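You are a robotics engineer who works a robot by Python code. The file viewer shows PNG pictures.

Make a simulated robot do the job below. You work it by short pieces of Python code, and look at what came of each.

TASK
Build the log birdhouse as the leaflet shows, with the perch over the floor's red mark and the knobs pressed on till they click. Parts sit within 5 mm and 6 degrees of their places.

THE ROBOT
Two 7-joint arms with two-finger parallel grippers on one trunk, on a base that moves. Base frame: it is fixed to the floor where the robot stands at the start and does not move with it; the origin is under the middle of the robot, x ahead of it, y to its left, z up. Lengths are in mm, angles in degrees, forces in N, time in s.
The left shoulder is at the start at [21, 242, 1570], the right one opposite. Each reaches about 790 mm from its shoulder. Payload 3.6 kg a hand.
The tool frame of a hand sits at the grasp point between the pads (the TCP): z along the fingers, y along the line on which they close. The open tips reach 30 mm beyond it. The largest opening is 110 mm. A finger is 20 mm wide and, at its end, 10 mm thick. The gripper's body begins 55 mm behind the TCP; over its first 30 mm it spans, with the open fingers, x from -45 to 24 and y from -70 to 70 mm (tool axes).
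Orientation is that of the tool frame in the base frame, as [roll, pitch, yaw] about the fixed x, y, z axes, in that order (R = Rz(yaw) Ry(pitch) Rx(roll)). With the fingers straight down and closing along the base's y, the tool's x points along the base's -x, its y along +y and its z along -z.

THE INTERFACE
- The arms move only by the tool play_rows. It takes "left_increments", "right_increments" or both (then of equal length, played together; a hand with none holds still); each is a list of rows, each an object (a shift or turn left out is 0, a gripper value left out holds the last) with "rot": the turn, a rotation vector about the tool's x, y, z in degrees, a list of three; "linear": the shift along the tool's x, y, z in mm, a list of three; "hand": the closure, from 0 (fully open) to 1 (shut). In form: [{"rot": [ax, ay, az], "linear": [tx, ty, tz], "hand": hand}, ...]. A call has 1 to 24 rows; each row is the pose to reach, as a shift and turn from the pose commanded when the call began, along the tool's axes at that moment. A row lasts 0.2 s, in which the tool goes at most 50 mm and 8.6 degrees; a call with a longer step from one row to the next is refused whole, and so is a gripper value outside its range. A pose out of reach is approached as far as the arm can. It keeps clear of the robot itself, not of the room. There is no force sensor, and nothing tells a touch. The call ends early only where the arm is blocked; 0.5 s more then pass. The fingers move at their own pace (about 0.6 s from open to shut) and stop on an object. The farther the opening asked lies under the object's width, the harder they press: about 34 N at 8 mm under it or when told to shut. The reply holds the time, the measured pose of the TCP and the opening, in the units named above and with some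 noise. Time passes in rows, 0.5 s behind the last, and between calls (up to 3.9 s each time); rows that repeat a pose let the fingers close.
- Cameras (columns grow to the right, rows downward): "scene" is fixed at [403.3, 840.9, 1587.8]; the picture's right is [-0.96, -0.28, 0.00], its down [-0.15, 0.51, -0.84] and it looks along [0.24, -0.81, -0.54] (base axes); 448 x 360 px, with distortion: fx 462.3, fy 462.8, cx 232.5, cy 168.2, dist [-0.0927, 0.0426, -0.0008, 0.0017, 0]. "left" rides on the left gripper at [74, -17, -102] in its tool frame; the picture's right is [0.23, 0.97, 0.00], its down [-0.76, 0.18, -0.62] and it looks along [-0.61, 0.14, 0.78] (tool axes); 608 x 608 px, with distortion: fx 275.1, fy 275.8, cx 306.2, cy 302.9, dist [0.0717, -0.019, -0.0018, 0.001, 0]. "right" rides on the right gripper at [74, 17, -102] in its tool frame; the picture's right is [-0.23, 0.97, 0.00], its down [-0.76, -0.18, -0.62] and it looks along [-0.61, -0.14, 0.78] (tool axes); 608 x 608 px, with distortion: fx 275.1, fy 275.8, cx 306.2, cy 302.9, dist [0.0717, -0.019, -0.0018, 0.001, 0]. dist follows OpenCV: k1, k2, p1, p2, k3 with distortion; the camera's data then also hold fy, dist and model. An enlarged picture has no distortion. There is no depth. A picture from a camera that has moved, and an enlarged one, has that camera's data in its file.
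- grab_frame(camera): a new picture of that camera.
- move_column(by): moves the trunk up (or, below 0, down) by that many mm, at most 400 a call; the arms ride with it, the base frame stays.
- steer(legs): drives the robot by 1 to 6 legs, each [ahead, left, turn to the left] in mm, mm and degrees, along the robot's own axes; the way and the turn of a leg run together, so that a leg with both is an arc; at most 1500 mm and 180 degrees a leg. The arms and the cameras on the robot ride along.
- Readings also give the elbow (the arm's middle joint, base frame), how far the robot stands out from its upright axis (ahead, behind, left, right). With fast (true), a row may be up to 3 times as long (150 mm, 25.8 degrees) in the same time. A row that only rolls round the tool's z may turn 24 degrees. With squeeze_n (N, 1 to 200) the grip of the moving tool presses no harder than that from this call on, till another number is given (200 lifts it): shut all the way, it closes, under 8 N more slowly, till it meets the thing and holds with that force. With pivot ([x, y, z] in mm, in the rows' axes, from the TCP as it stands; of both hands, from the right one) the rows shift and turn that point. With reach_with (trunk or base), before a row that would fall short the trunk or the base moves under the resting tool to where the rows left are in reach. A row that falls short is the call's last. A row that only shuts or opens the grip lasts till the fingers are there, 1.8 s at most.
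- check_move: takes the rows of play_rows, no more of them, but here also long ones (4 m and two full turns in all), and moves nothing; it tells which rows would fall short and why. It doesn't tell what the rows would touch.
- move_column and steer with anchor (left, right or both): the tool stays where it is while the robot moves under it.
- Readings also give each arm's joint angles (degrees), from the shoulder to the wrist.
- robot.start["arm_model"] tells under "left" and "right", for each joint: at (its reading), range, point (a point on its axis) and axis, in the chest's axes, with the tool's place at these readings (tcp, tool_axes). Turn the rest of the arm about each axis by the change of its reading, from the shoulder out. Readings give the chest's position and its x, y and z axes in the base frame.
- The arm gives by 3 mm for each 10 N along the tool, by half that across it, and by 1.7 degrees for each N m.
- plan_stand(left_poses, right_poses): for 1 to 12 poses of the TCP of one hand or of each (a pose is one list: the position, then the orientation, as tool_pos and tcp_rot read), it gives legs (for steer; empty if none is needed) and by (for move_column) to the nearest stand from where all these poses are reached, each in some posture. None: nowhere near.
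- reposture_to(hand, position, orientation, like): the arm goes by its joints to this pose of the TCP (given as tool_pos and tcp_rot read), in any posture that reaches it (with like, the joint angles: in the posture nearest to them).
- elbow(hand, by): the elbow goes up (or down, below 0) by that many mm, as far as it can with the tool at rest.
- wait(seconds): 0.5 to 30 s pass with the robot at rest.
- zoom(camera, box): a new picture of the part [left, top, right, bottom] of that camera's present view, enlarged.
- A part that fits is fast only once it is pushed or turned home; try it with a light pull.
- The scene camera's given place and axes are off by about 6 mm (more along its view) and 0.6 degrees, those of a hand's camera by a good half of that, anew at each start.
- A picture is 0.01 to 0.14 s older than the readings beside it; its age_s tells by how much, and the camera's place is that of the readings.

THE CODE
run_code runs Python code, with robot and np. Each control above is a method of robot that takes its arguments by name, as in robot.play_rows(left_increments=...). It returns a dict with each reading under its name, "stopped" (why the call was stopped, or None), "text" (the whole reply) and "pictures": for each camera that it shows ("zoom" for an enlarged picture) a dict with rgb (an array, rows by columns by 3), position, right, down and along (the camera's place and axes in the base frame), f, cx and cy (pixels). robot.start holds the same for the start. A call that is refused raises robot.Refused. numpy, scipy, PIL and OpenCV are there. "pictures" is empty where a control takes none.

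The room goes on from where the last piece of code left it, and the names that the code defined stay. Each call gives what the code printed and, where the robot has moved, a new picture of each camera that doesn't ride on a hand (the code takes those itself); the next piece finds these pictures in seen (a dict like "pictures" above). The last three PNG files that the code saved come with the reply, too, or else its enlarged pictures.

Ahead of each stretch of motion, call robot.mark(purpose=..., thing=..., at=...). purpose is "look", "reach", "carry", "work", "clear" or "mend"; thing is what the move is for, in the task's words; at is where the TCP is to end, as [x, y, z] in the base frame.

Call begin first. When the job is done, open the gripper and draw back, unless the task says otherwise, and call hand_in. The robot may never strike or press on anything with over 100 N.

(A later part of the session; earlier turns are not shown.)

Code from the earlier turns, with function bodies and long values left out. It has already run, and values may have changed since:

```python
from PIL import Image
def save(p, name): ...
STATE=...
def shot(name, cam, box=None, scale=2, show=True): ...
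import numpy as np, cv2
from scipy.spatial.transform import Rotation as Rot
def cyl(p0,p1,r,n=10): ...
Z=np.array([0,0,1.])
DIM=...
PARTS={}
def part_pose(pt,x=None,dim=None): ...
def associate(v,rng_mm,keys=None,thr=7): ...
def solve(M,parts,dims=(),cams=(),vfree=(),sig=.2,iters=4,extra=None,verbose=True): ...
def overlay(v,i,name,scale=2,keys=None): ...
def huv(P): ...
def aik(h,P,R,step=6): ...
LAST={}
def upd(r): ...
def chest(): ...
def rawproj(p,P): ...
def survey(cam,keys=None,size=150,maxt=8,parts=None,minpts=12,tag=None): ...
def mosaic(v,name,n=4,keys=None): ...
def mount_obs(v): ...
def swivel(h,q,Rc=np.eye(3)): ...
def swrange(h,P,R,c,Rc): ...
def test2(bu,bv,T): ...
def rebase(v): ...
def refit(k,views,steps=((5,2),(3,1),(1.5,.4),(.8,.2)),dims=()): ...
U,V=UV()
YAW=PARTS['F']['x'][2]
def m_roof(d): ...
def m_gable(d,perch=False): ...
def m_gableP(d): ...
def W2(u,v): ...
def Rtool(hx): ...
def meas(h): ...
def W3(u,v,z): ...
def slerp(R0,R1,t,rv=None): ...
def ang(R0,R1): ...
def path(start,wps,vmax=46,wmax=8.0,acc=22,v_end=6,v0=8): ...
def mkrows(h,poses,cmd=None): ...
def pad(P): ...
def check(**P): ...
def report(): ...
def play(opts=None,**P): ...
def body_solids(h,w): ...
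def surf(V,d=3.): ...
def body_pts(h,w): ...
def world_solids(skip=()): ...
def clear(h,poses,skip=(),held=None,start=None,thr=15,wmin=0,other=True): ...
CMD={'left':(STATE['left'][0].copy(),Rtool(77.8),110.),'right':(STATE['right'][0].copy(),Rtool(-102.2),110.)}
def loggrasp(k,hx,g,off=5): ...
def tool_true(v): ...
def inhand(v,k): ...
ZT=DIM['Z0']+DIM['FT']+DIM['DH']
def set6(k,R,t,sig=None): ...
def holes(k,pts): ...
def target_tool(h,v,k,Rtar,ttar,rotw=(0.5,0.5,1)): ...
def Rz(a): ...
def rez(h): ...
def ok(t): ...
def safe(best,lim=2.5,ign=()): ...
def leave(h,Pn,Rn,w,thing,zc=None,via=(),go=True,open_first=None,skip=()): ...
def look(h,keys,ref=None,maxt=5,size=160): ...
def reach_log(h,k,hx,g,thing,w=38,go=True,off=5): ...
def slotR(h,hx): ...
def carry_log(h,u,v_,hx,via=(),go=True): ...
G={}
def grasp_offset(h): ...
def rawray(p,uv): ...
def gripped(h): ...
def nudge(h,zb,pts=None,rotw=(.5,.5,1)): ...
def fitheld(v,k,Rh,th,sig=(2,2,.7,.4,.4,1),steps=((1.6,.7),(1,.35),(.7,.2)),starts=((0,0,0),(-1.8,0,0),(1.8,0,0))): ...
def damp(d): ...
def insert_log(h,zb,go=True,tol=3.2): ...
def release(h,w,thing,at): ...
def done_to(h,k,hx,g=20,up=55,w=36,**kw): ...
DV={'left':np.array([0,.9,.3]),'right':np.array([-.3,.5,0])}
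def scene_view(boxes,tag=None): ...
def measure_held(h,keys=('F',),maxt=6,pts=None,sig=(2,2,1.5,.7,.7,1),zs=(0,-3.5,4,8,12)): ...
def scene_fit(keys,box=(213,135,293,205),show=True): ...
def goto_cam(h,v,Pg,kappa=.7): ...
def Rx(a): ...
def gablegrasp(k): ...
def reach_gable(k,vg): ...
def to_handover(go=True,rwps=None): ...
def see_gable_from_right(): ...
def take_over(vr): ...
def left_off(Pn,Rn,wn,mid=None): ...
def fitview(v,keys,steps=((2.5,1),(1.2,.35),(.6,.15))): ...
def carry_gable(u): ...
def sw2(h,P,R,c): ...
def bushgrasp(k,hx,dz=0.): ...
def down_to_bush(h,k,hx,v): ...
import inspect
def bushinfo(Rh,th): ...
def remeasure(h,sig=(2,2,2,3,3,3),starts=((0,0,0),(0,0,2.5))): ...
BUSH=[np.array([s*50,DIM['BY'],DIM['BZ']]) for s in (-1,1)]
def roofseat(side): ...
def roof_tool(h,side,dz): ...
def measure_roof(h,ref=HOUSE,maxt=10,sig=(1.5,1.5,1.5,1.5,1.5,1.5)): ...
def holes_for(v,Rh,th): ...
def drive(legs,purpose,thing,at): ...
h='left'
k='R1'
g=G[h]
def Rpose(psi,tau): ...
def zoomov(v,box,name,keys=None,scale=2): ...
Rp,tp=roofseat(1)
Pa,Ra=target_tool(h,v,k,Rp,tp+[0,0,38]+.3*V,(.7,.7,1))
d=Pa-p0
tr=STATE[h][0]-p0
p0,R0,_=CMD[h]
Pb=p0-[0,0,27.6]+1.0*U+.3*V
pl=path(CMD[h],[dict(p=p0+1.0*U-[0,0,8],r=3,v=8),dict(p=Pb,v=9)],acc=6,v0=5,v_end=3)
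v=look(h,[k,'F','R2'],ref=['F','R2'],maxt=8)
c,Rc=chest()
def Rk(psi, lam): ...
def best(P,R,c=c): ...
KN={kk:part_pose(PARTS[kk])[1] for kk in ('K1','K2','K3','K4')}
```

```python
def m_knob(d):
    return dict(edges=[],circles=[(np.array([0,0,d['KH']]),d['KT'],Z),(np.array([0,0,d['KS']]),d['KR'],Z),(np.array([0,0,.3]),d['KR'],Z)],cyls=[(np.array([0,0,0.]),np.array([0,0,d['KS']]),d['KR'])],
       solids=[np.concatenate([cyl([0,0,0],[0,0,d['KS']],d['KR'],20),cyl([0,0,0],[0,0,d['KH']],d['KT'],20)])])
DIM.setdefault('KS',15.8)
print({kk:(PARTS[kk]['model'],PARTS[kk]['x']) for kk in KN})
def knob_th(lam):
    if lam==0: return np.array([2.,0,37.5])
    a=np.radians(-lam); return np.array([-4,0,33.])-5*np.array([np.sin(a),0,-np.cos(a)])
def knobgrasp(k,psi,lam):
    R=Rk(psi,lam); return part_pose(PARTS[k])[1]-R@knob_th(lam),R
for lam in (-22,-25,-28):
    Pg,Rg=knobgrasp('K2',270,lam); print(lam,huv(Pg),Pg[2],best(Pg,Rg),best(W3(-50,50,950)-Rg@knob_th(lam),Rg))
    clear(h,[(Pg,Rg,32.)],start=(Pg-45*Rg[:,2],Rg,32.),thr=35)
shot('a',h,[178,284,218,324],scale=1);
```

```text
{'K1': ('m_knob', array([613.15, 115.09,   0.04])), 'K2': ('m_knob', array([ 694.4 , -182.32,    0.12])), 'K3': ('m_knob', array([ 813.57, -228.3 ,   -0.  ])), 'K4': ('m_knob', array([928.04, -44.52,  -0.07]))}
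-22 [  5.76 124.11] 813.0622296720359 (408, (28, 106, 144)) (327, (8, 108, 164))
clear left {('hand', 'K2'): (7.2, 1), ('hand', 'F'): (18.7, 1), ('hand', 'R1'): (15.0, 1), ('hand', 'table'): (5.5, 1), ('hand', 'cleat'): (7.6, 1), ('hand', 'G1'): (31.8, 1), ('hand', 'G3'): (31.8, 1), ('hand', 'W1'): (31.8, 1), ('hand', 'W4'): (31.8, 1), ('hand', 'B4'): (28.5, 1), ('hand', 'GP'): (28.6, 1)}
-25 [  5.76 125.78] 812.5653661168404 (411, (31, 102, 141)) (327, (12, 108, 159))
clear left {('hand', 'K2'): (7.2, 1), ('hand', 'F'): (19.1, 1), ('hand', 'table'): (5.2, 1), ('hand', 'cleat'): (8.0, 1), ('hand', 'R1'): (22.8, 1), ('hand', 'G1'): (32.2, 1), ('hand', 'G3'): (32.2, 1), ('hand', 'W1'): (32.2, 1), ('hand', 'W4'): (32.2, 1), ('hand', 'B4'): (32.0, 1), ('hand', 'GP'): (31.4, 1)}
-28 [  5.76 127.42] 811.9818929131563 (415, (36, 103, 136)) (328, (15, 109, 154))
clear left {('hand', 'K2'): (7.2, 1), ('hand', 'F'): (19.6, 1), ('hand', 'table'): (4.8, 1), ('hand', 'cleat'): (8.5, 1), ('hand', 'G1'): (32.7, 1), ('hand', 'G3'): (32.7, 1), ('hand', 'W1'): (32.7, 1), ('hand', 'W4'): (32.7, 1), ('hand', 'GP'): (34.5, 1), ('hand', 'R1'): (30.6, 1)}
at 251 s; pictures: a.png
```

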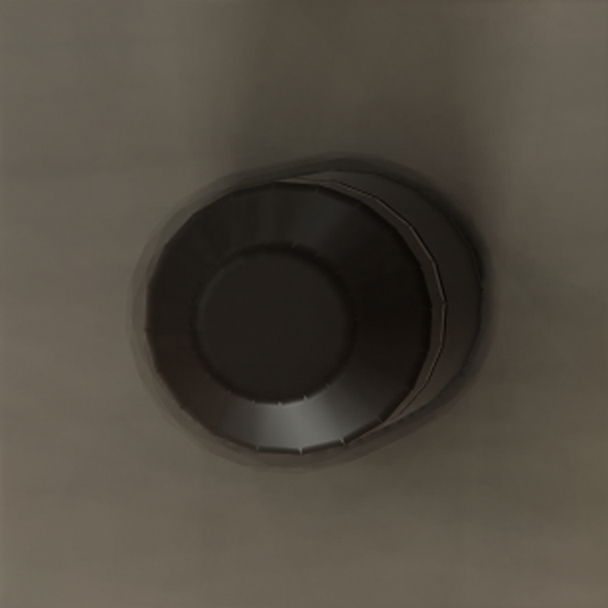

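```python
LAM=-26; k='K2'; rez(h)
Pg,Rg=knobgrasp(k,270,LAM); p0,R0,w0=CMD[h]
Ph=Pg-38*Rg[:,2]
pl=path(CMD[h],[dict(p=p0-R0[:,2]*40+10*V,r=25),dict(p=W3(15,170,930),R=Rg,w=34,r=55),dict(p=Ph)],v_end=8)
b=clear(h,pl[1:],start=pl[0],thr=30); t=check(left=pl)
if ok(t) and safe(b,5):
    robot.mark(purpose='reach',thing='knob',at=Pg.round().tolist()); play(left=pl)
    v=look(h,[k,'F','R1'],ref=['F','R1'],maxt=6); x0=PARTS[k]['x'].copy(); refit(k,[v],((1.5,.5),(.8,.2)),dims=('KS',)); print(PARTS[k]['x']-x0,DIM['KS'])
    shot('a',h,None,scale=1)
    uv,_=rawproj(v['full'],part_pose(PARTS[k])[1][None]+[0,0,10]); x,y=uv[0]; zoomov(v,[x-35,y-35,x+35,y+35],'b.png',scale=1)
```

```text
clear left {('hand', 'F'): (13.5, 1), ('hand', 'R1'): (13.2, 1), ('hand', 'K2'): (27.2, 6)}
check 7 rows: every row is in reach
 l uvz [  5.3  143.38 844.6 ] w 34.3 err [-0.36  0.49 -1.93] [ 0.19 -0.04  0.02] q [ 113.   64. -120.  106.  128.  -63.  137.] elb [-228.  365. 1128.] sw 106
 r uvz [ -89.96 -371.15 1004.4 ] w 32.3 err [ 0.58  1.06 -0.64] [-0.22 -0.01  0.24] q [ 85.  83. -63. 132. 143. -84. -19.] elb [-308. -696. 1107.] sw 85
 t 252.8 chest [-388.36 -130.78] 1122.7
 view dv [ 0.15 -0.07 -0.02  0.74  0.85  1.39] n 48 med 0.06
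n 107 med 0.156 in.3 0.73
K2 [ 694.87 -182.16    0.12] [0.13 0.1  7.07]
[ 0.47  0.16 -0.  ] 18.708148528883875
at 253 s; pictures: scene, a.png, b.png
```

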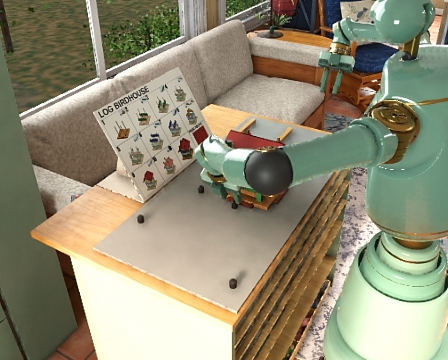

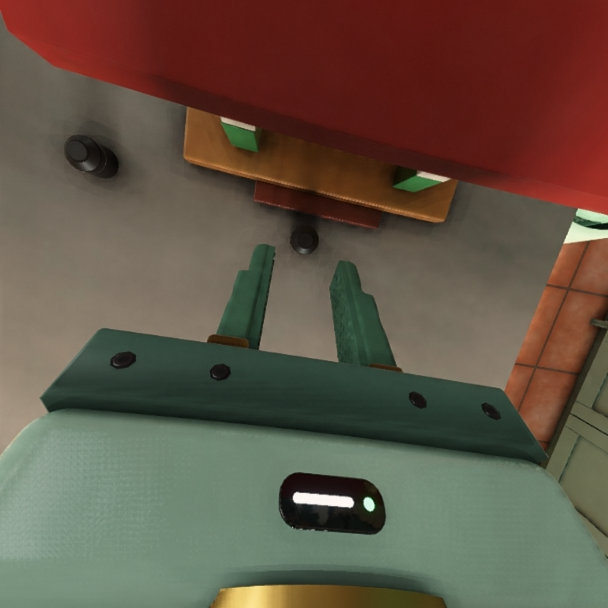

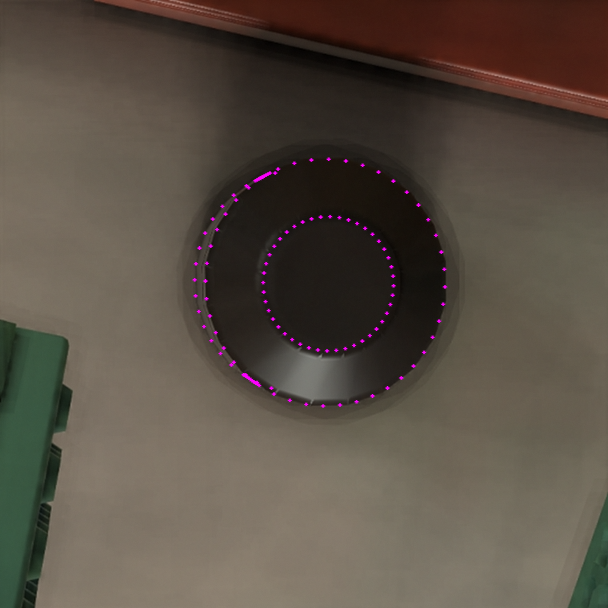

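```python
p=shot('zz',h,[52,115,132,195],show=False); v['tiles'].append(p); rebase(v)
DIM['KS']=16.
for rng,sg in ((2,.8),(1.2,.4),(.7,.15),(.5,.12)):
    M=associate(v,rng,['K2','K3'],thr=4); sd=solve(M,['K2','K3'],('KS','KH','KT','KR'),sig=sg,verbose=False)
print({a:round(DIM[a],2) for a in ('KS','KH','KT','KR')},sd)
print(PARTS['K2']['x'],PARTS['K3']['x'])
overlay(v,len(v['tiles'])-1,'b.png',scale=2);
```

```text
{'KS': 13.99, 'KH': 21.28, 'KT': 4.69, 'KR': 9.07} {('d', 'KS'): array([0.39]), ('d', 'KH'): array([0.24]), ('d', 'KT'): array([0.05]), ('d', 'KR'): array([0.05]), ('p', 'K2'): array([0.07, 0.06, 7.07]), ('p', 'K3'): array([0.12, 0.08, 7.07])}
[ 694.5  -182.12    0.13] [ 814.21 -228.47    0.04]
at 253 s; pictures: b.png
```

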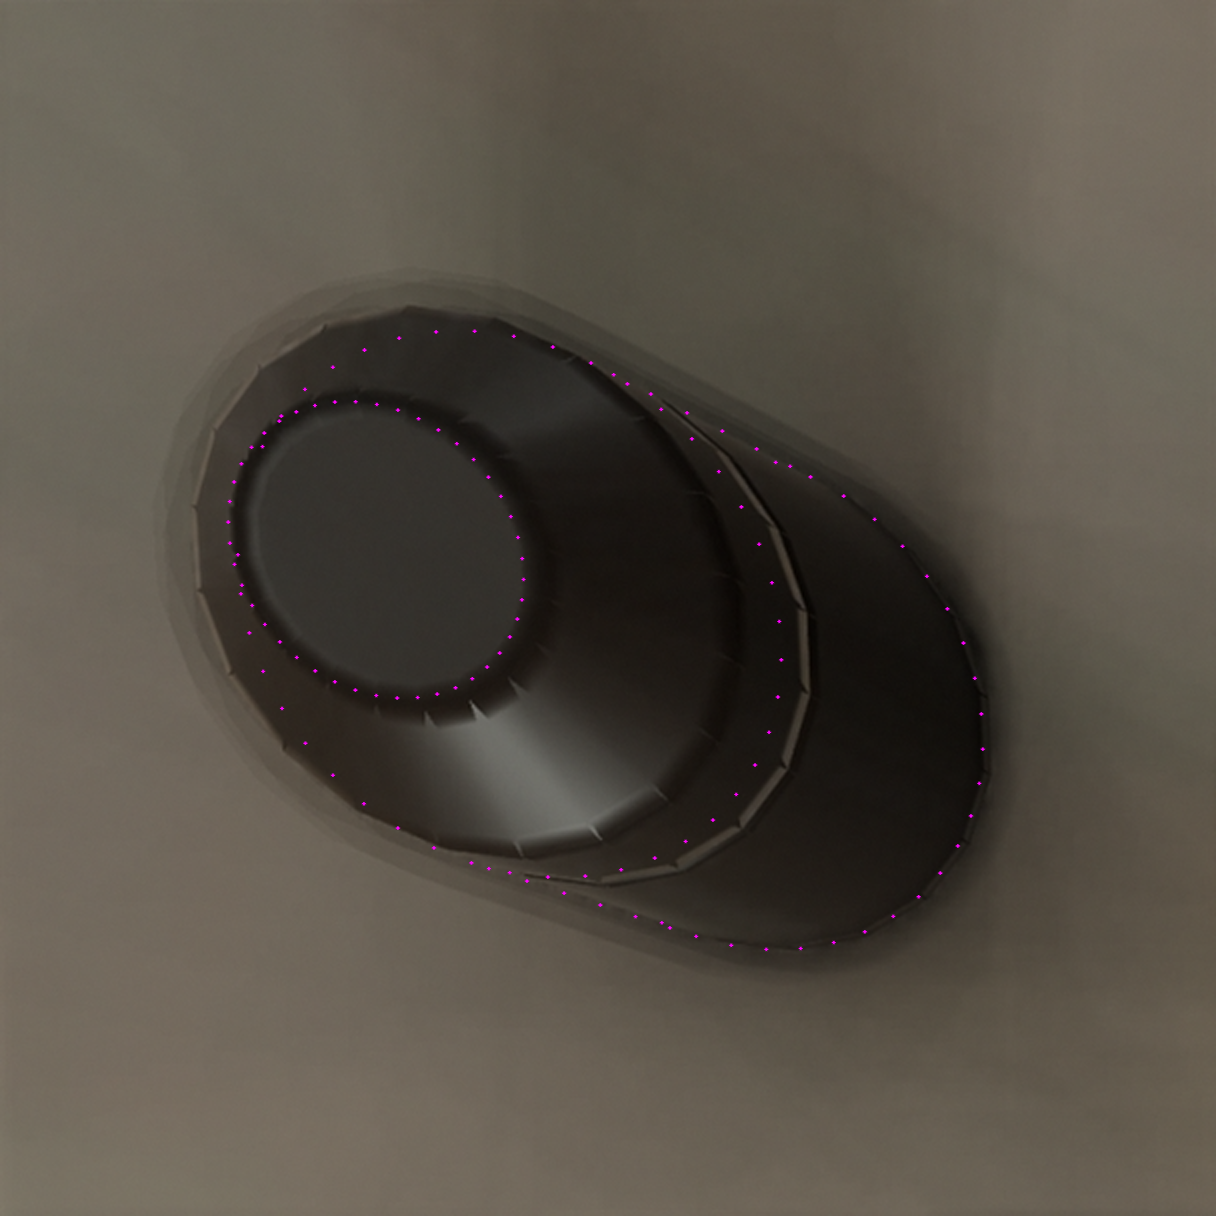

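```python
def m_knob(d):
    return dict(edges=[],circles=[(np.array([0,0,d['KH']]),d['KT'],Z),(np.array([0,0,d['KS']]),d['KR2'],Z),(np.array([0,0,d['KG']]),d['KR'],Z),(np.array([0,0,.3]),d['KR'],Z)],cyls=[(np.array([0,0,0.]),np.array([0,0,d['KS']]),d['KR'])],
       solids=[np.concatenate([cyl([0,0,0],[0,0,d['KS']-.3],d['KR']-.1,24),cyl([0,0,0],[0,0,d['KH']],d['KT'],24)])])
DIM.update(KS=17.,KG=12.,KR2=8.8,KR=8.9,KH=21.)
for rng,sg in ((.9,.5),(.7,.3),(.5,.15),(.4,.12)):
    M=associate(v,rng,['K2','K3'],thr=4); sd=solve(M,['K2','K3'],('KS','KH','KT','KR','KG','KR2'),sig=sg,verbose=True)
print({a:round(DIM[a],2) for a in ('KS','KH','KT','KR','KG','KR2')})
print(PARTS['K2']['x'],PARTS['K3']['x'])
uv,_=rawproj(v['full'],part_pose(PARTS[k])[1][None]+[0,0,10]); x,y=uv[0]
Image.fromarray(np.concatenate([overlay(v,len(v['tiles'])-1,None,scale=1),zoomov(v,[x-30,y-30,x+30,y+30],None,scale=1)],1)).save('b.png')
Rh,th=inhand(v,k); print(th, 'want',knob_th(LAM)+[0,0,38])
```

```text
n 286 med 0.142 in.3 0.77
n 286 med 0.084 in.3 0.81
n 284 med 0.067 in.3 0.9
n 276 med 0.065 in.3 0.96
{'KS': 16.47, 'KH': 21.54, 'KT': 4.6, 'KR': 8.91, 'KG': 12.2, 'KR2': 8.96}
[ 694.69 -182.21    0.17] [ 814.01 -228.5     0.04]
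[-4.07 -0.06 75.79] want [-6.19  0.   75.49]
at 253 s; pictures: b.png
```

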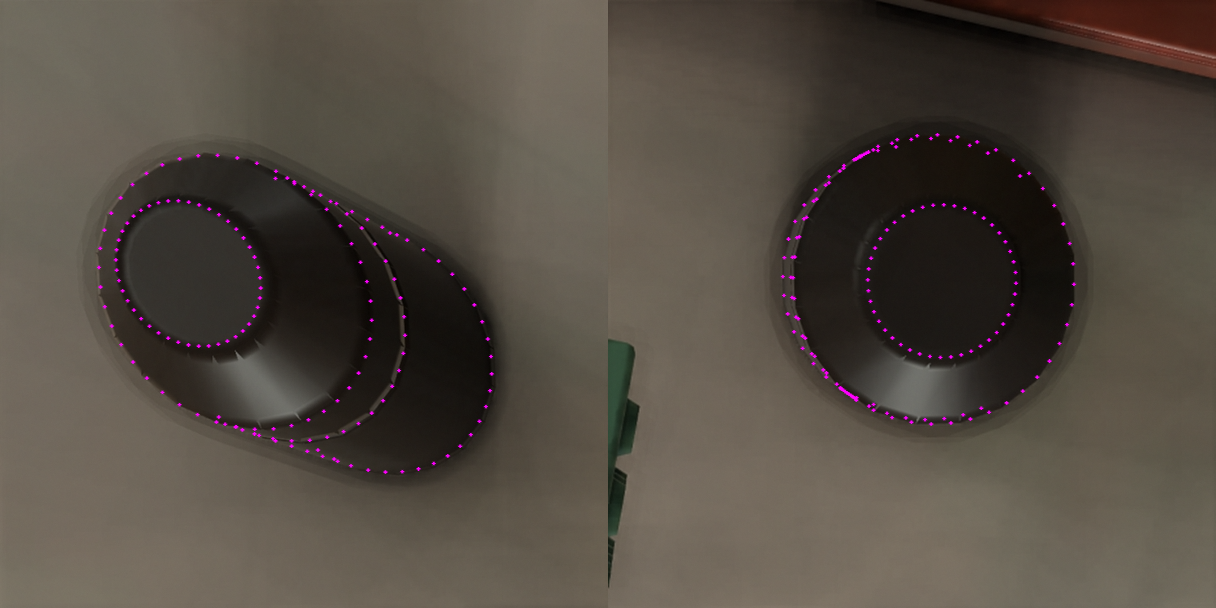

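```python
def grip_knob(k,psi,lam,v,go=True):
    h='left'; Pg,Rg=knobgrasp(k,psi,lam); R,t=tool_true(v)
    Pc=goto_cam(h,v,Pg,kappa=.5); Rcmd=Rg@R.T@CMD[h][1]
    pl=path(CMD[h],[dict(p=Pc-12*Rg[:,2],R=Rcmd,w=30,r=5),dict(p=Pc,v=8)],v_end=3)
    b=clear(h,pl,thr=12); t=check(left=pl)
    if not(go and ok(t) and safe(b,3)): return None
    robot.mark(purpose='reach',thing='knob',at=Pg.round().tolist()); play(rezero=False,left=pl+[(Pc,Rcmd,0.)])
    G[h]=dict(k=k,thing='knob',Rh=Rg.T@Rz(0),th=knob_th(lam),lam=lam)
    return knob_inhand(ref=['F','R1','R2'],onmat=True)
def knob_inhand(ref,onmat=False,h='left',sig=(2,2,1,.3,.3,.01),show=True):
    g=G[h]; k=g['k']; p,R=meas(h); set6(k,R@g['Rh'],p+R@g['th']); PARTS[k]['held']=True
    v=look(h,list(ref),ref=list(ref),maxt=7,size=150) if ref else rebase(survey(h,keys=[k],maxt=1))
    uv,_=rawproj(v['full'],(p+R@(g['th']+g['Rh']@[0,0,12]))[None]); x,y=uv[0]
    v['tiles'].append(shot('zz',h,[x-40,y-40,x+40,y+40],show=False)); rebase(v); v['mg']=.3
    Rt,t=tool_true(v); th=g['th'].copy()
    if onmat:
        up=Rt.T@Z; th=th+up*(DIM['Z0']-(t+Rt@th)[2]); g['Rh']=Rt.T@Rz(0); sig=(2,2,.3,.3,.3,.01)
    Rh,th=fitheld(v,k,g['Rh'],th,sig=sig,steps=((1.6,.7),(1,.35),(.6,.15)),starts=((0,0,0),(-1.8,0,0),(1.8,0,0))); PARTS[k]['held']=True
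    g.update(Rh2=Rh,th2=th,view=v); print(' knob bottom',holes(k,[np.zeros(3)]),'w',LAST[h+'_grip_width'])
    if show: overlay(v,len(v['tiles'])-1,'b.png',scale=1)
    return v
v=grip_knob('K2',270,LAM,v)
```

```text
clear left {('hand', 'K2'): (5.8, 4), ('hand', 'table'): (4.3, 4), ('hand', 'cleat'): (6.7, 4)}
check 4 rows: every row is in reach
 l uvz [  4.96 125.66 812.6 ] w 16.7 err [-0.44  0.77  1.  ] [0.08 0.04 0.07] q [ 108.   60. -120.  105.  124.  -56.  136.] elb [-210.  351. 1116.] sw 108
 r uvz [ -90.08 -371.07 1004.4 ] w 32.3 err [ 0.48  1.16 -0.64] [-0.22 -0.01  0.24] q [ 85.  83. -63. 132. 143. -84. -19.] elb [-308. -696. 1107.] sw 85
 t 254.4 chest [-388.48 -130.71] 1122.7
 view dv [ 0.13 -0.05 -0.02  0.97  0.51  0.47] n 34 med 0.07
 in hand [-6.1   0.29 38.36] [-0.04  0.02 -0.02] score 57/94
 knob bottom [array([  5.53, 115.27, 776.01])] w 16.7
at 254 s; pictures: scene, b.png
```

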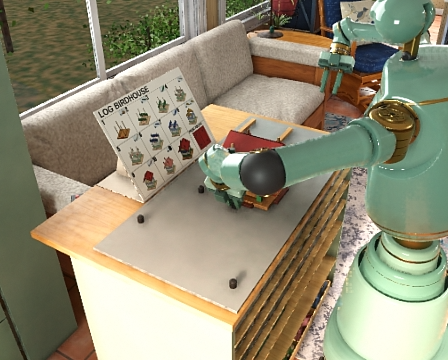

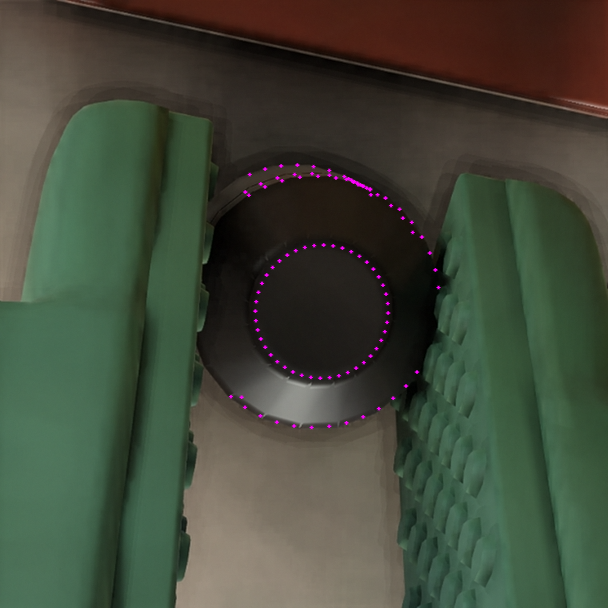

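```python
def knob_to(u,v_,psi,via,go=True,hz=6,wmax=8):
    h='left'; g=G[h]; k=g['k']; g['Rh'],g['th']=g['Rh2'],g['th2']; rez(h)
    Rt=Rk(psi,g['lam']); Pt=W3(u,v_,ZT+hz)-Rt@g['th']-DV[h]; g.update(u=u,v=v_)
    wp=via(CMD[h][0],CMD[h][1],Pt,Rt)+[dict(p=Pt+[0,0,16],R=Rt,r=9),dict(p=Pt,v=8)]
    pl=path(CMD[h],wp,vmax=44,wmax=wmax,acc=14,v_end=4,v0=5)
    b=clear(h,pl[1:],start=pl[0],skip=[k],held=(k,g['Rh'],g['th']),wmin=17,thr=20); t=check(left=pl)
    print([best(q[0],q[1])[1] for q in pl[::3]+pl[-1:]])
    if not(go and ok(t) and safe(b,4,ign=[('held','table')])): return None
    robot.mark(purpose='carry',thing='knob',at=Pt.round().tolist()); play(rezero=False,left=pl)
    if not 15<LAST['left_grip_width']<18.5: print('LOST'); return None
    return knob_inhand(ref=['F','R1','R2'])
v=knob_to(-50,50,260,lambda p0,R0,Pt,Rt:[dict(p=p0+[0,0,55]+22*V,r=30),dict(p=W3(-25,135,985),R=slerp(R0,Rt,.7),r=50)])
shot('a',h,None,scale=1);
```

```text
clear left {('hand', 'cleat'): (19.9, 1), ('held', 'table'): (16.8, 1), ('held', 'cleat'): (16.2, 1), ('held', 'F'): (7.7, 9), ('hand', 'F'): (13.5, 9), ('held', 'R1'): (16.4, 9)}
check 10 rows: every row is in reach
[(32, 102, 139), (27, 102, 141), (19, 99, 153), (21, 104, 151), (21, 104, 151)]
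 l uvz [-48.    58.21 983.7 ] w 16.7 err [-0.9  -1.87 -2.2 ] [ 0.37 -0.16  0.22] q [ 130.   59. -114.  122.  141.  -77.  155.] elb [-220.  348. 1190.] sw 100
 r uvz [ -90.1  -370.97 1004.4 ] w 32.3 err [ 0.48  1.26 -0.64] [-0.22 -0.01  0.24] q [ 85.  83. -63. 132. 143. -84. -19.] elb [-310. -694. 1109.] sw 85
 t 256.8 chest [-389.81 -130.3 ] 1121.0
 view dv [-0.    0.09 -0.19  1.28  0.7  -0.09] n 428 med 0.08
 in hand [-5.85  0.24 37.93] [-0.03  0.04 -0.01] score 64/91
 knob bottom [array([-49.22,  48.25, 946.9 ])] w 16.7
at 257 s; pictures: scene, b.png, a.png
```

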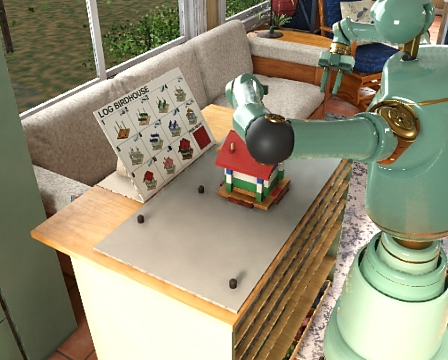

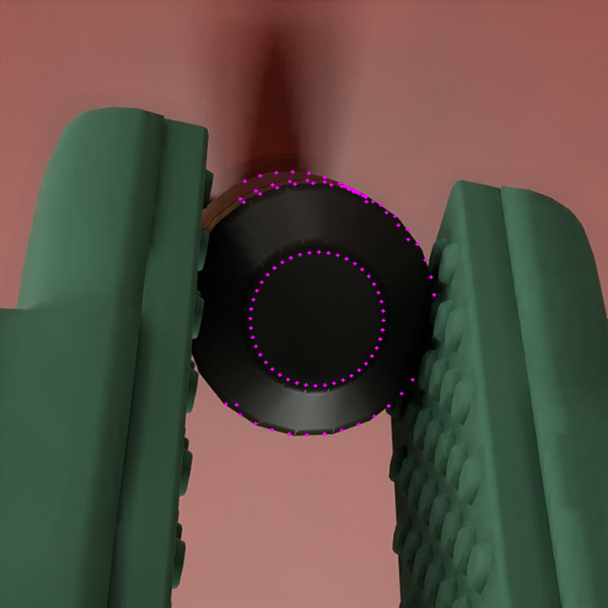

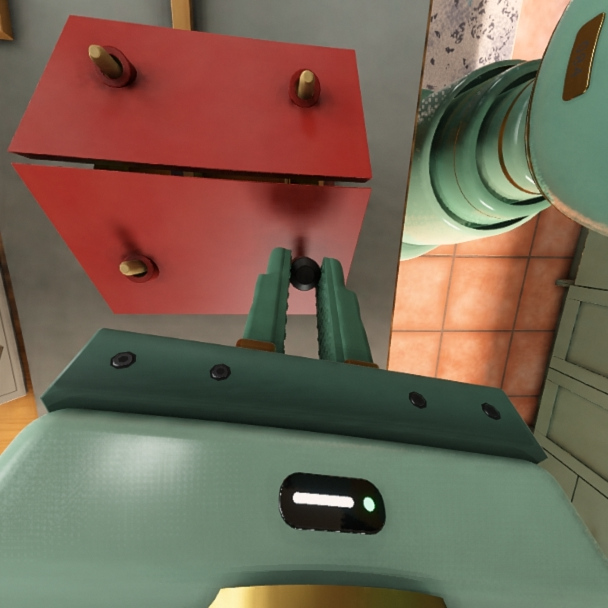

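```python
def knob_down(zb):
    h='left'; g=G[h]; k=g['k']; v=g['view']; p0,R0,_=CMD[h]
    R,t=part_pose(PARTS[k]); Rt,tt=tool_true(v)
    rv=np.cross(R[:,2],Z); dR=Rot.from_rotvec(rv*.8).as_matrix()
    t2=W3(g['u'],g['v'],zb)+dR@(tt-t); d=t2-tt; tr=STATE[h][0]-p0
    Pb=p0+np.array([*(.95*d+.3*tr)[:2],d[2]+.5*tr[2]]); Ra=dR@R0; gap=t[2]-ZT
    print(' corr',d,'tilt',np.degrees(rv),'gap',gap)
    z1=p0[2]-max(gap-2.5,0)*.6
    pl=[(np.array([*Pb[:2],z1]),Ra,0.)]+path((np.array([*Pb[:2],z1]),Ra,0.),[dict(p=Pb,v=4.5)],v0=2.5,v_end=3,acc=3)
    robot.mark(purpose='carry',thing='knob',at=Pb.round().tolist()); play(rezero=False,left=pl)
    g['Rh'],g['th']=g['Rh2'],g['th2']
    return knob_inhand(ref=['F','R1','R2'])
v=knob_down(931.)
```

```text
corr [ -0.32   2.12 -15.97] tilt [-0.46  0.1   0.  ] gap 3.851255897628903
 l uvz [-48.84  61.4  967.8 ] w 16.7 err [-0.43 -0.02 -1.03] [0.07 0.24 0.23] q [ 128.   60. -114.  122.  139.  -75.  154.] elb [-222.  351. 1179.] sw 100
 r uvz [ -89.96 -371.15 1004.3 ] w 32.3 err [ 0.58  1.06 -0.74] [-0.22 -0.01  0.24] q [ 85.  83. -63. 132. 143. -84. -19.] elb [-310. -694. 1109.] sw 85
 t 258.1 chest [-389.69 -130.37] 1121.0
 view dv [ 0.02  0.03 -0.2   0.76 -0.19  0.76] n 392 med 0.08
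 in hand [-5.65  0.16 37.61] [-0.04  0.02 -0.02] score 65/96
 knob bottom [array([-50.35,  50.02, 932.37])] w 16.7
at 258 s; pictures: scene, b.png
```

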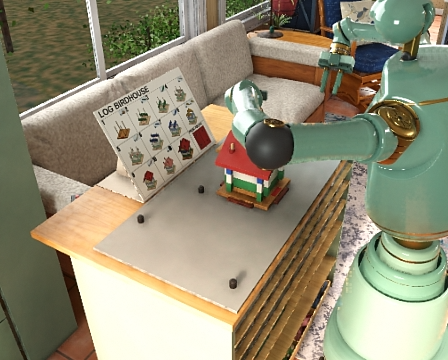

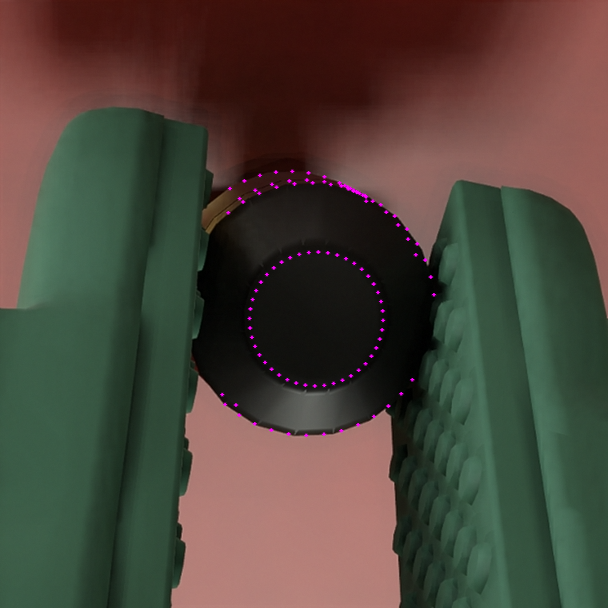

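```python
PR=[]
def press(dz,n=1,comp=0.,opts=None,purpose='work'):
    h='left'; p0,R0,w0=CMD[h]; hz=R0[:,2].copy(); hz[2]=0; hz/=max(np.linalg.norm(hz),1e-6)
    P=p0-[0,0,dz]+hz*comp*dz
    robot.mark(purpose=purpose,thing='knob',at=P.round().tolist())
    r=upd(robot.play_rows(left_increments=mkrows(h,[(p0+(P-p0)*(i+1)/n,R0,w0) for i in range(n)]),**(opts or {})))
    CMD[h]=(P,R0,w0); p,R=meas(h); PR.append((P[2],p[2]))
    print(' cmd z %.1f read z %.1f err'%(P[2],p[2]),(p-P).round(1),'w',LAST['left_grip_width'],r['stopped'],np.degrees(Rot.from_matrix(R@R0.T).as_rotvec())); return r
g=G[h]; g['Rh'],g['th']=g['Rh2'],g['th2']
for i in range(3):
    r=press(3,comp=0 if i==0 else .2)
    if r['stopped'] or STATE[h][0][2]-CMD[h][0][2]>7: break
v=knob_inhand(ref=['F','R1','R2'])
```

```text
cmd z 965.8 read z 966.4 err [-0.4 -0.3  0.6] w 16.7 None [-0.09  0.11  0.22]
 cmd z 962.8 read z 966.4 err [-0.3  0.2  3.6] w 16.7 None [-0.15  0.23  0.08]
 cmd z 959.8 read z 965.4 err [ 1.2 -0.1  5.6] w 16.8 None [-0.41  0.15  0.27]
 view dv [ 0.06  0.04 -0.18 -0.11  0.95  1.09] n 388 med 0.08
 in hand [-5.57  0.19 37.2 ] [-0.04 -0.04 -0.02] score 62/101
 knob bottom [array([-49.95,  49.96, 930.8 ])] w 16.8
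at 260 s; pictures: scene, b.png
```

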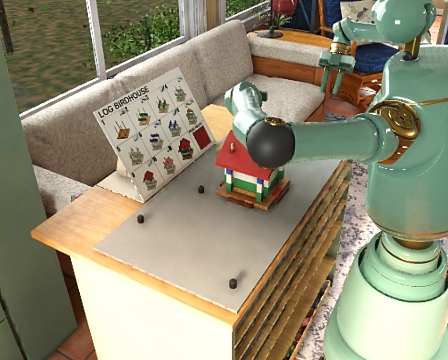

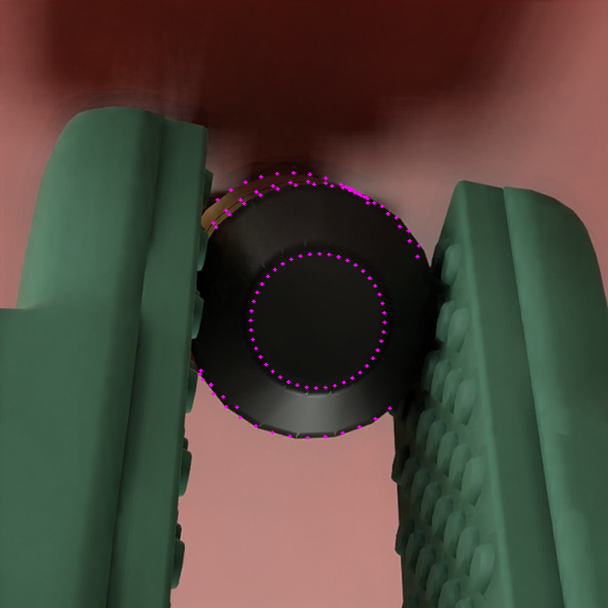

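```python
def knobpix(name=None):
    h='left'; g=G[h]; p=shot('kp',h,[264,232,344,312],show=False)
    if name: save(p,name)
    return np.asarray(p['rgb']).astype(np.float32)
im0=knobpix()
r=press(3.5,comp=.2)
v=knob_inhand(ref=['F','R1','R2'])
shot('s','scene',[215,105,295,169],scale=2);
```

```text
cmd z 956.3 read z 963.6 err [-0.1  0.8  7.3] w 16.8 None [-0.38 -0.06  0.35]
 view dv [ 0.13  0.02 -0.12  1.08 -0.03  0.4 ] n 386 med 0.08
 in hand [-5.89  0.53 36.39] [-0.03  0.01 -0.02] score 57/92
 knob bottom [array([-50.27,  50.15, 928.88])] w 16.8
at 260 s; pictures: scene, b.png, s.png
```

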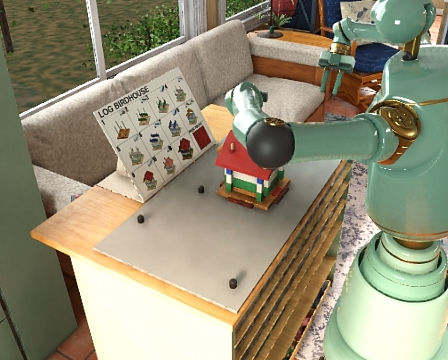

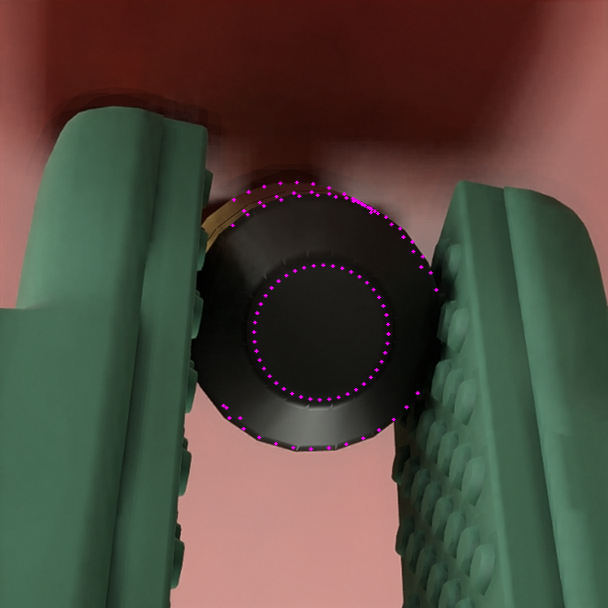

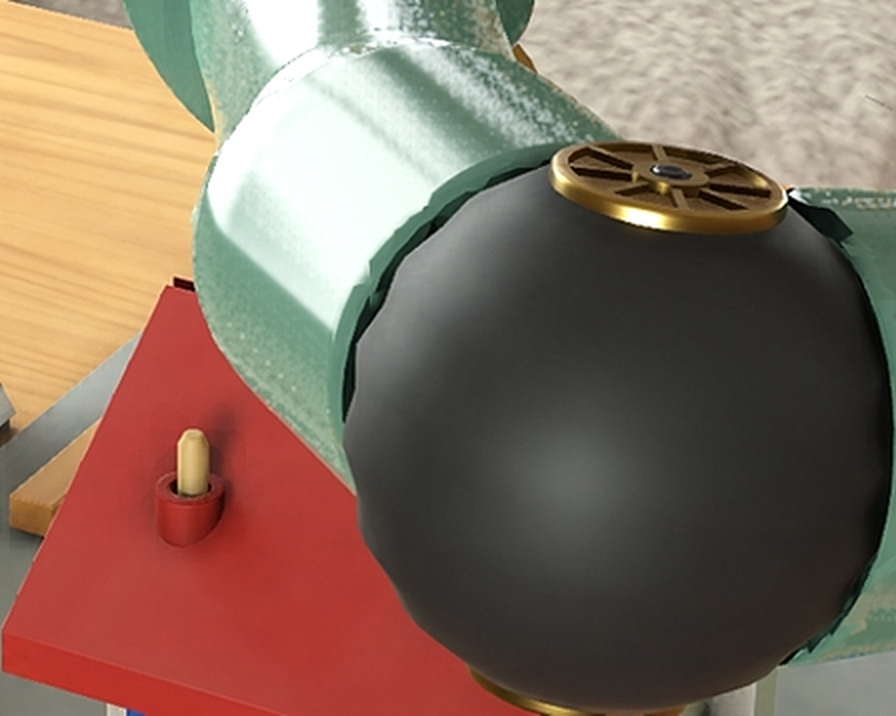

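```python
pf=shot('a','right',None,scale=1)
uv,_=rawproj(pf,np.array([W3(-50,50,950),W3(50,50,943),W3(-50,-50,943),W3(50,-50,943)])); print(uv)
x,y=uv[0]; shot('b','right',[x-30,y-35,x+30,y+25],scale=2);
```

```text
[[320.04 334.69]
 [271.44 338.91]
 [311.74 321.  ]
 [254.07 330.53]]
at 260 s; pictures: a.png, b.png
```

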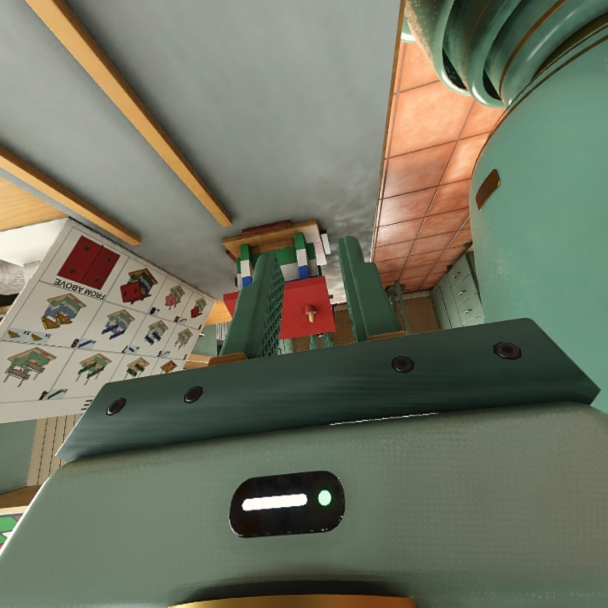

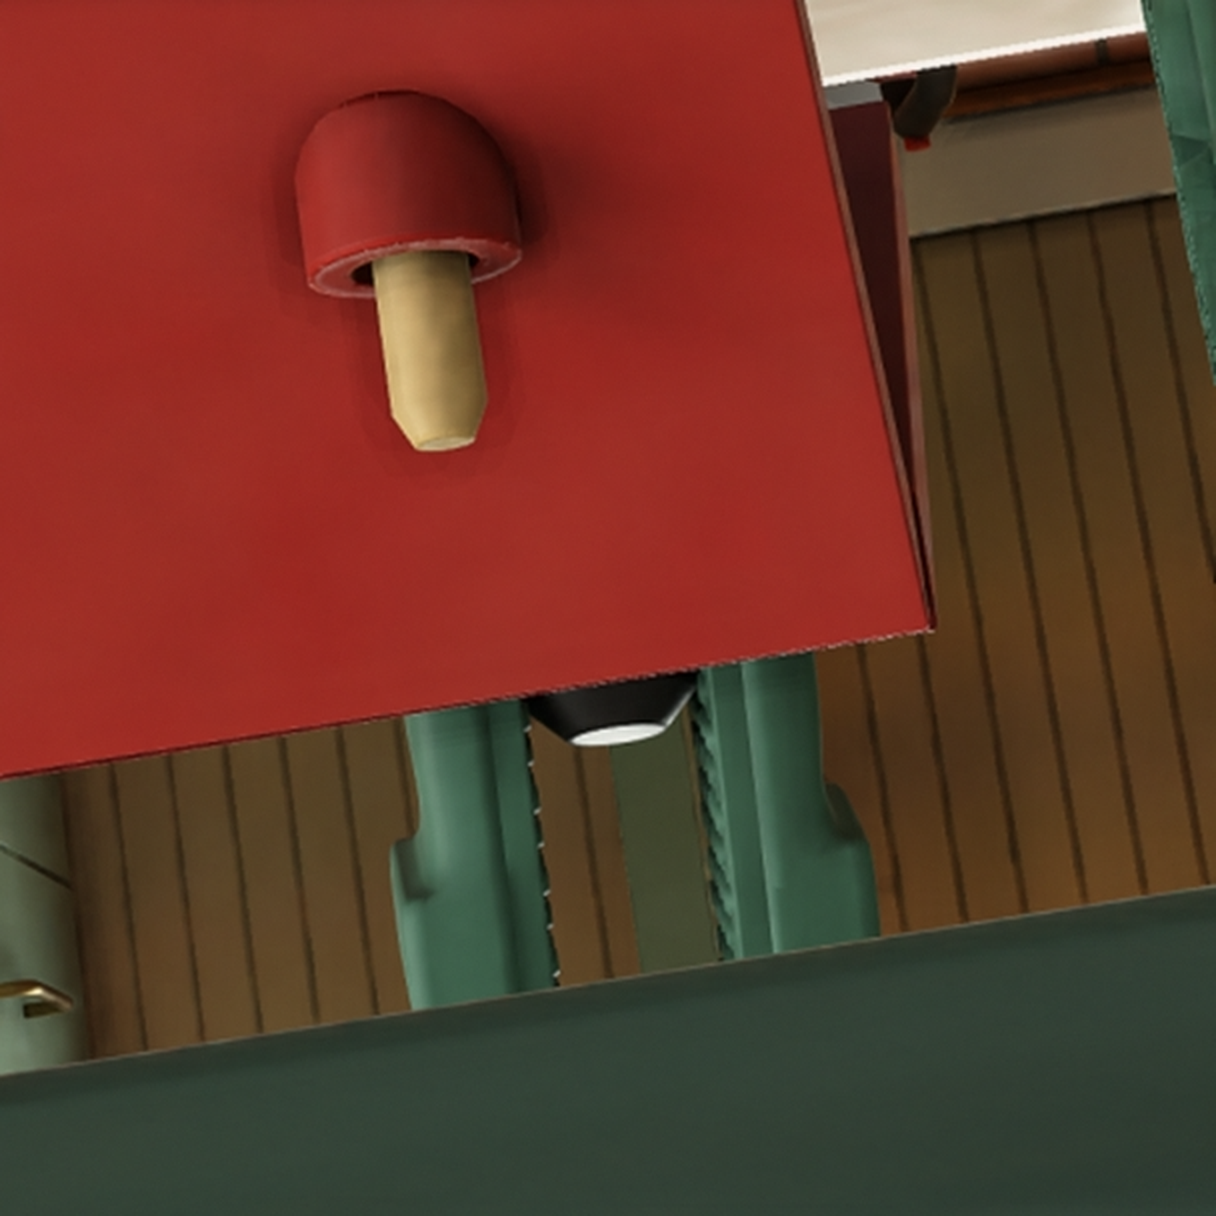

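```python
def side_height(k,u,v_,zs=(926,928,930,932,934,936),name='b.png',cam='right',half=26):
    keep=dict(PARTS[k]); set6(k,Rz(0),W3(u,v_,930))
    vs=rebase(survey(cam,keys=['F','R2'],maxt=4,size=80))
    uv,_=rawproj(vs['full'],W3(u,v_,945)[None]); x,y=uv[0]
    vs['tiles'].append(shot('zz',cam,[x-half,y-half-6,x+half,y+half-6],show=False)); rebase(vs)
    vs['occ']=[s@meas('left')[1].T+meas('left')[0] for s in body_solids('left',LAST['left_grip_width']+2.5)]
    fitview(vs,['F','R2'],steps=((2.5,1),(1.2,.35),(.7,.2))); res=[]
    for z in zs:
        set6(k,Rz(0),W3(u,v_,z),(.3,.3,3,.01,.01,.01))
        M=[]
        for rng,sg in ((1.2,.5),(.7,.25),(.6,.2)):
            M=associate(vs,rng,[k],thr=6)
            if M: solve(M,[k],sig=sg,verbose=False)
        res.append((round(float(sum(np.exp(-(m['r']/.25)**2).sum() for m in M)),1),round(float(PARTS[k]['x'][2]),2),dict(PARTS[k])))
    b=max(res,key=lambda r:r[0]); PARTS[k]=b[2]; print(' side fit',[r[:2] for r in res],'->',holes(k,[np.zeros(3)]))
    if name: overlay(vs,len(vs['tiles'])-1,name,scale=2)
    return b[1]
side_height('K2',-50,50)
```

```text
view dv [-0.1   0.02  0.05  1.28 -0.16  1.53] n 290 med 0.13
 side fit [(0.0, 926.0), (0.0, 928.0), (0.0, 930.0), (0.0, 932.0), (0.0, 934.0), (0.0, 936.0)] -> [array([-50.,  50., 926.])]
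at 260 s; pictures: b.png
```

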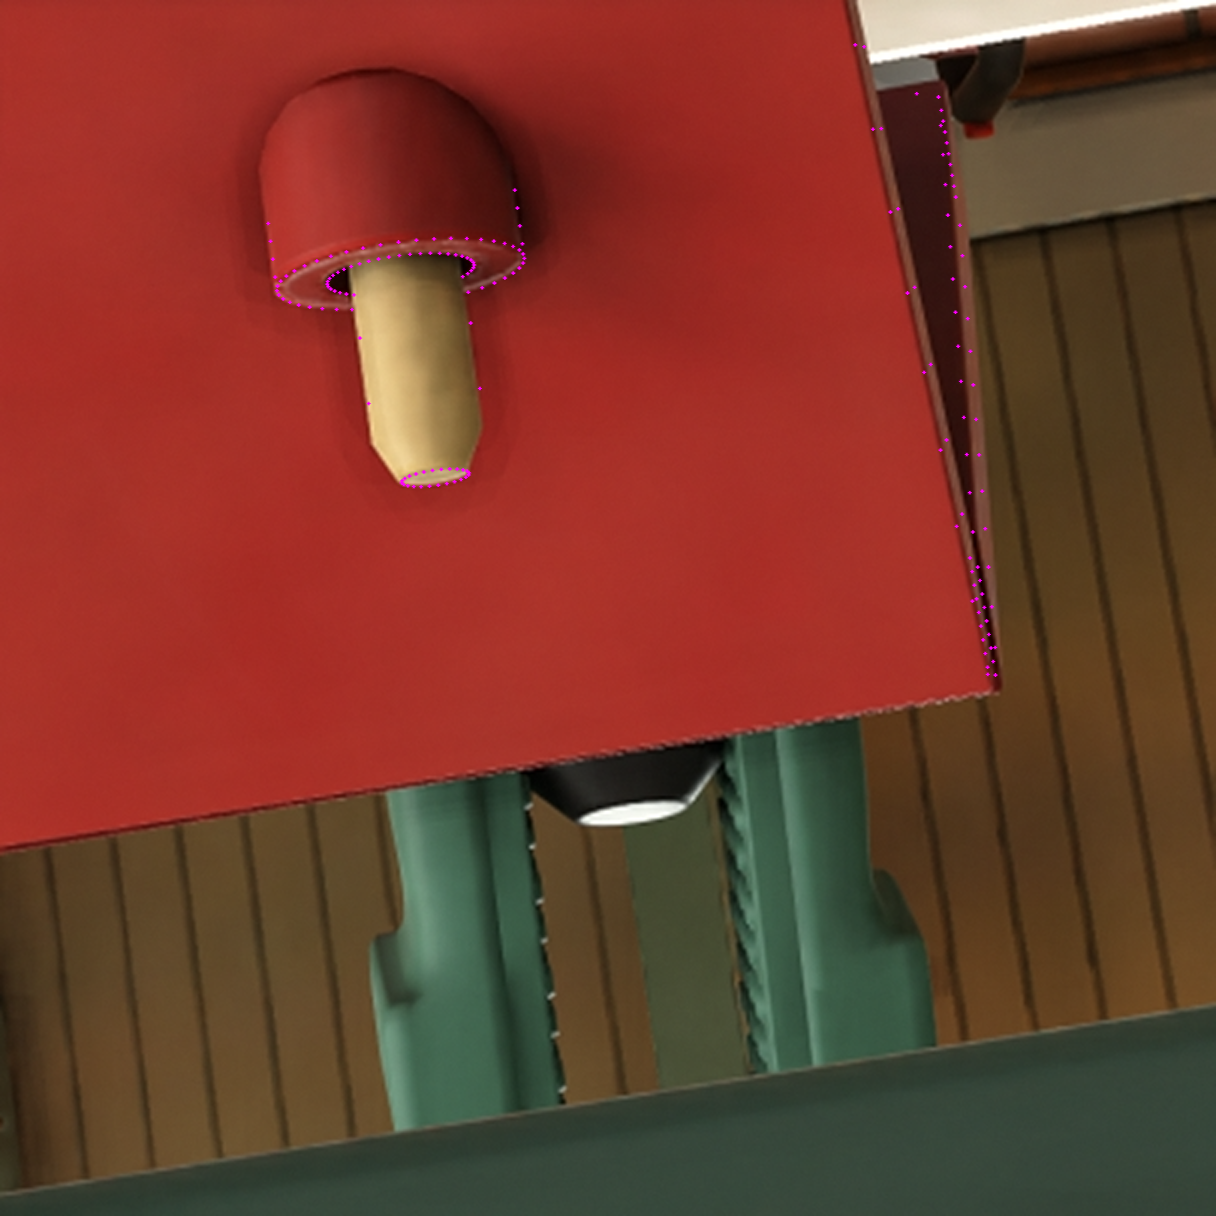

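```python
src=inspect.getsource(side_height).replace("    fitview(vs,['F','R2']","    vs['mg']=-2.5; fitview(vs,['F','R2']")
exec(src)
side_height('K2',-50,50)
```

```text
view dv [-0.12  0.04  0.02  1.13 -0.13  1.8 ] n 299 med 0.14
 side fit [(5.3, 924.6), (4.6, 929.47), (43.6, 929.75), (13.9, 931.05), (11.0, 934.02), (19.7, 935.62)] -> [array([-50.19,  50.02, 929.75])]
at 260 s; pictures: b.png
```

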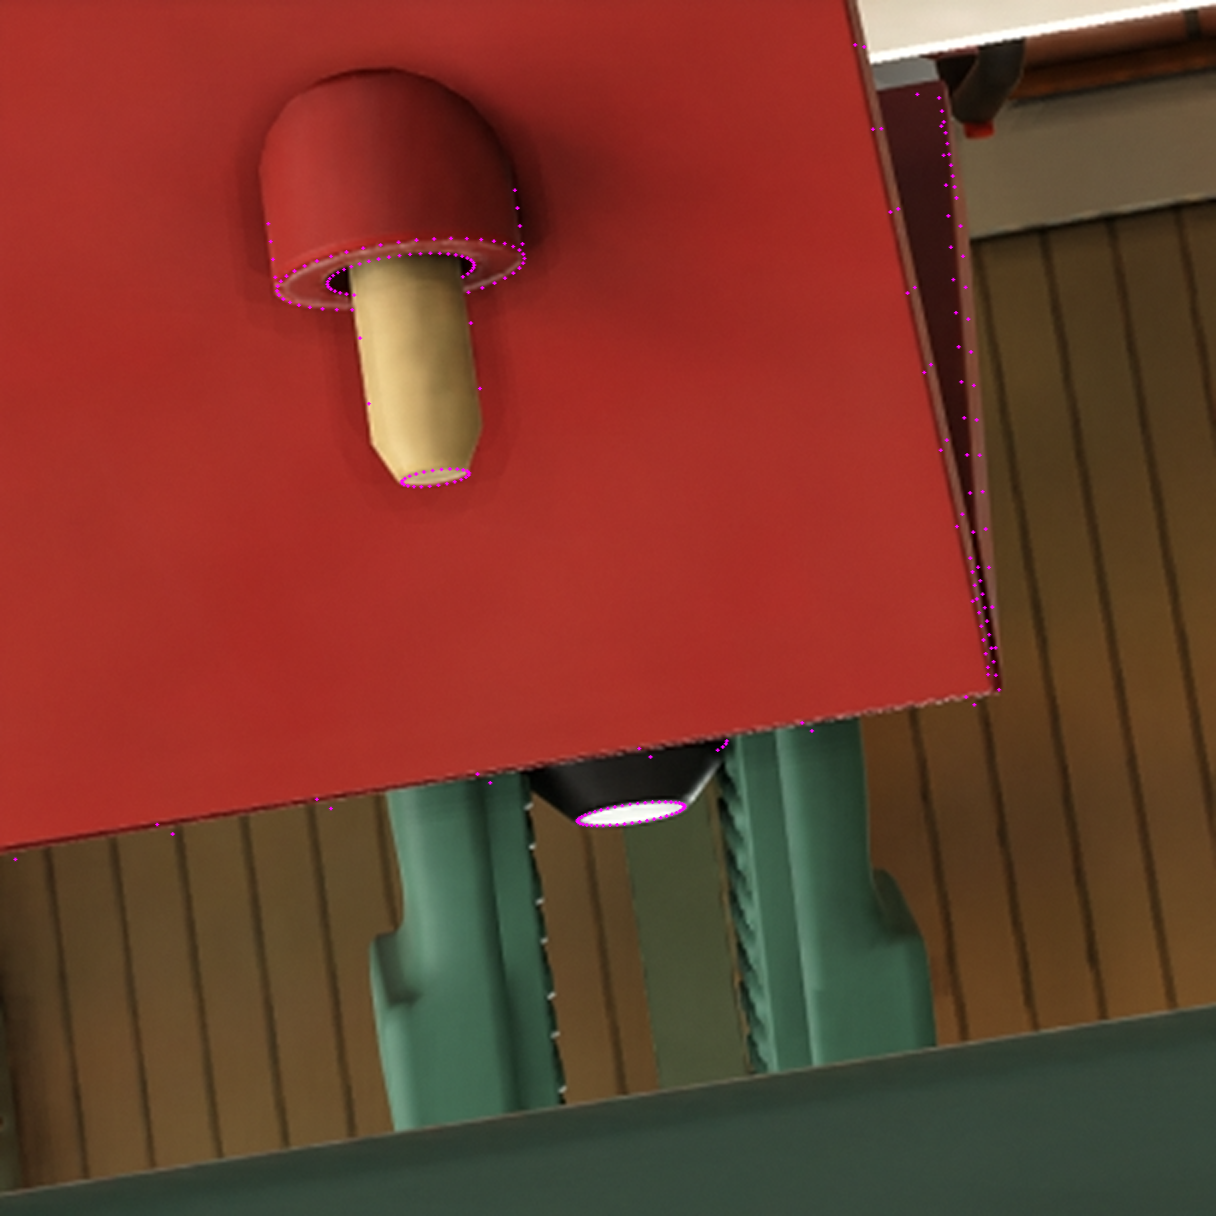

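```python
e=STATE[h][0]-CMD[h][0]
P=STATE[h][0].copy(); R0=CMD[h][1]
robot.mark(purpose='work',thing='knob',at=P.round().tolist())
play(rezero=False,left=[(CMD[h][0]+.6*e,R0,0.),(P,R0,0.)])
z0=STATE[h][0][2]
r=upd(robot.play_rows(left_increments=mkrows(h,[(P,R0,0.),(P+[0,0,1.5],R0,0.),(P+[0,0,3.2],R0,0.),(P+[0,0,5],R0,0.)]),squeeze_n=4)); CMD[h]=(P+[0,0,5],R0,0.); report()
print('hand rose',STATE[h][0][2]-z0)
side_height('K2',-50,50,zs=(928,929,930,931,932,933,934,935,936))
```

```text
l uvz [-48.98  60.24 963.6 ] w 16.8 err [ 0.  -0.2  0. ] [-0.04 -0.01  0.27] q [ 128.   60. -116.  122.  138.  -73.  153.] elb [-219.  351. 1182.] sw 101
 r uvz [ -89.82 -371.32 1005.9 ] w 32.3 err [0.68 0.86 0.86] [-0.35 -0.14  0.22] q [ 85.  83. -63. 132. 143. -84. -19.] elb [-310. -694. 1109.] sw 84
 t 261.4 chest [-389.32 -130.18] 1121.1
 l uvz [-48.2  59.5 964. ] w 17.4 err [ 0.6 -1.1 -4.6] [0.51 0.25 0.14] q [ 129.   59. -116.  122.  139.  -74.  153.] elb [-219.  350. 1184.] sw 102
 r uvz [ -89.24 -371.6  1005.6 ] w 32.3 err [1.18 0.46 0.56] [-0.32  0.02  0.14] q [ 85.  83. -63. 132. 143. -85. -19.] elb [-309. -696. 1108.] sw 85
 t 262.5 chest [-390.   -131.26] 1120.8
hand rose 0.39999999999997726
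 view dv [-0.24 -0.29  0.01 -1.75  0.55  0.17] n 297 med 0.16
 side fit [(13.0, 928.8), (44.5, 929.61), (44.5, 929.61), (11.5, 930.76), (15.8, 930.96), (8.1, 932.86), (8.9, 934.37), (10.5, 935.08), (17.6, 935.37)] -> [array([-49.97,  50.  , 929.61])]
at 263 s; pictures: scene, b.png
```

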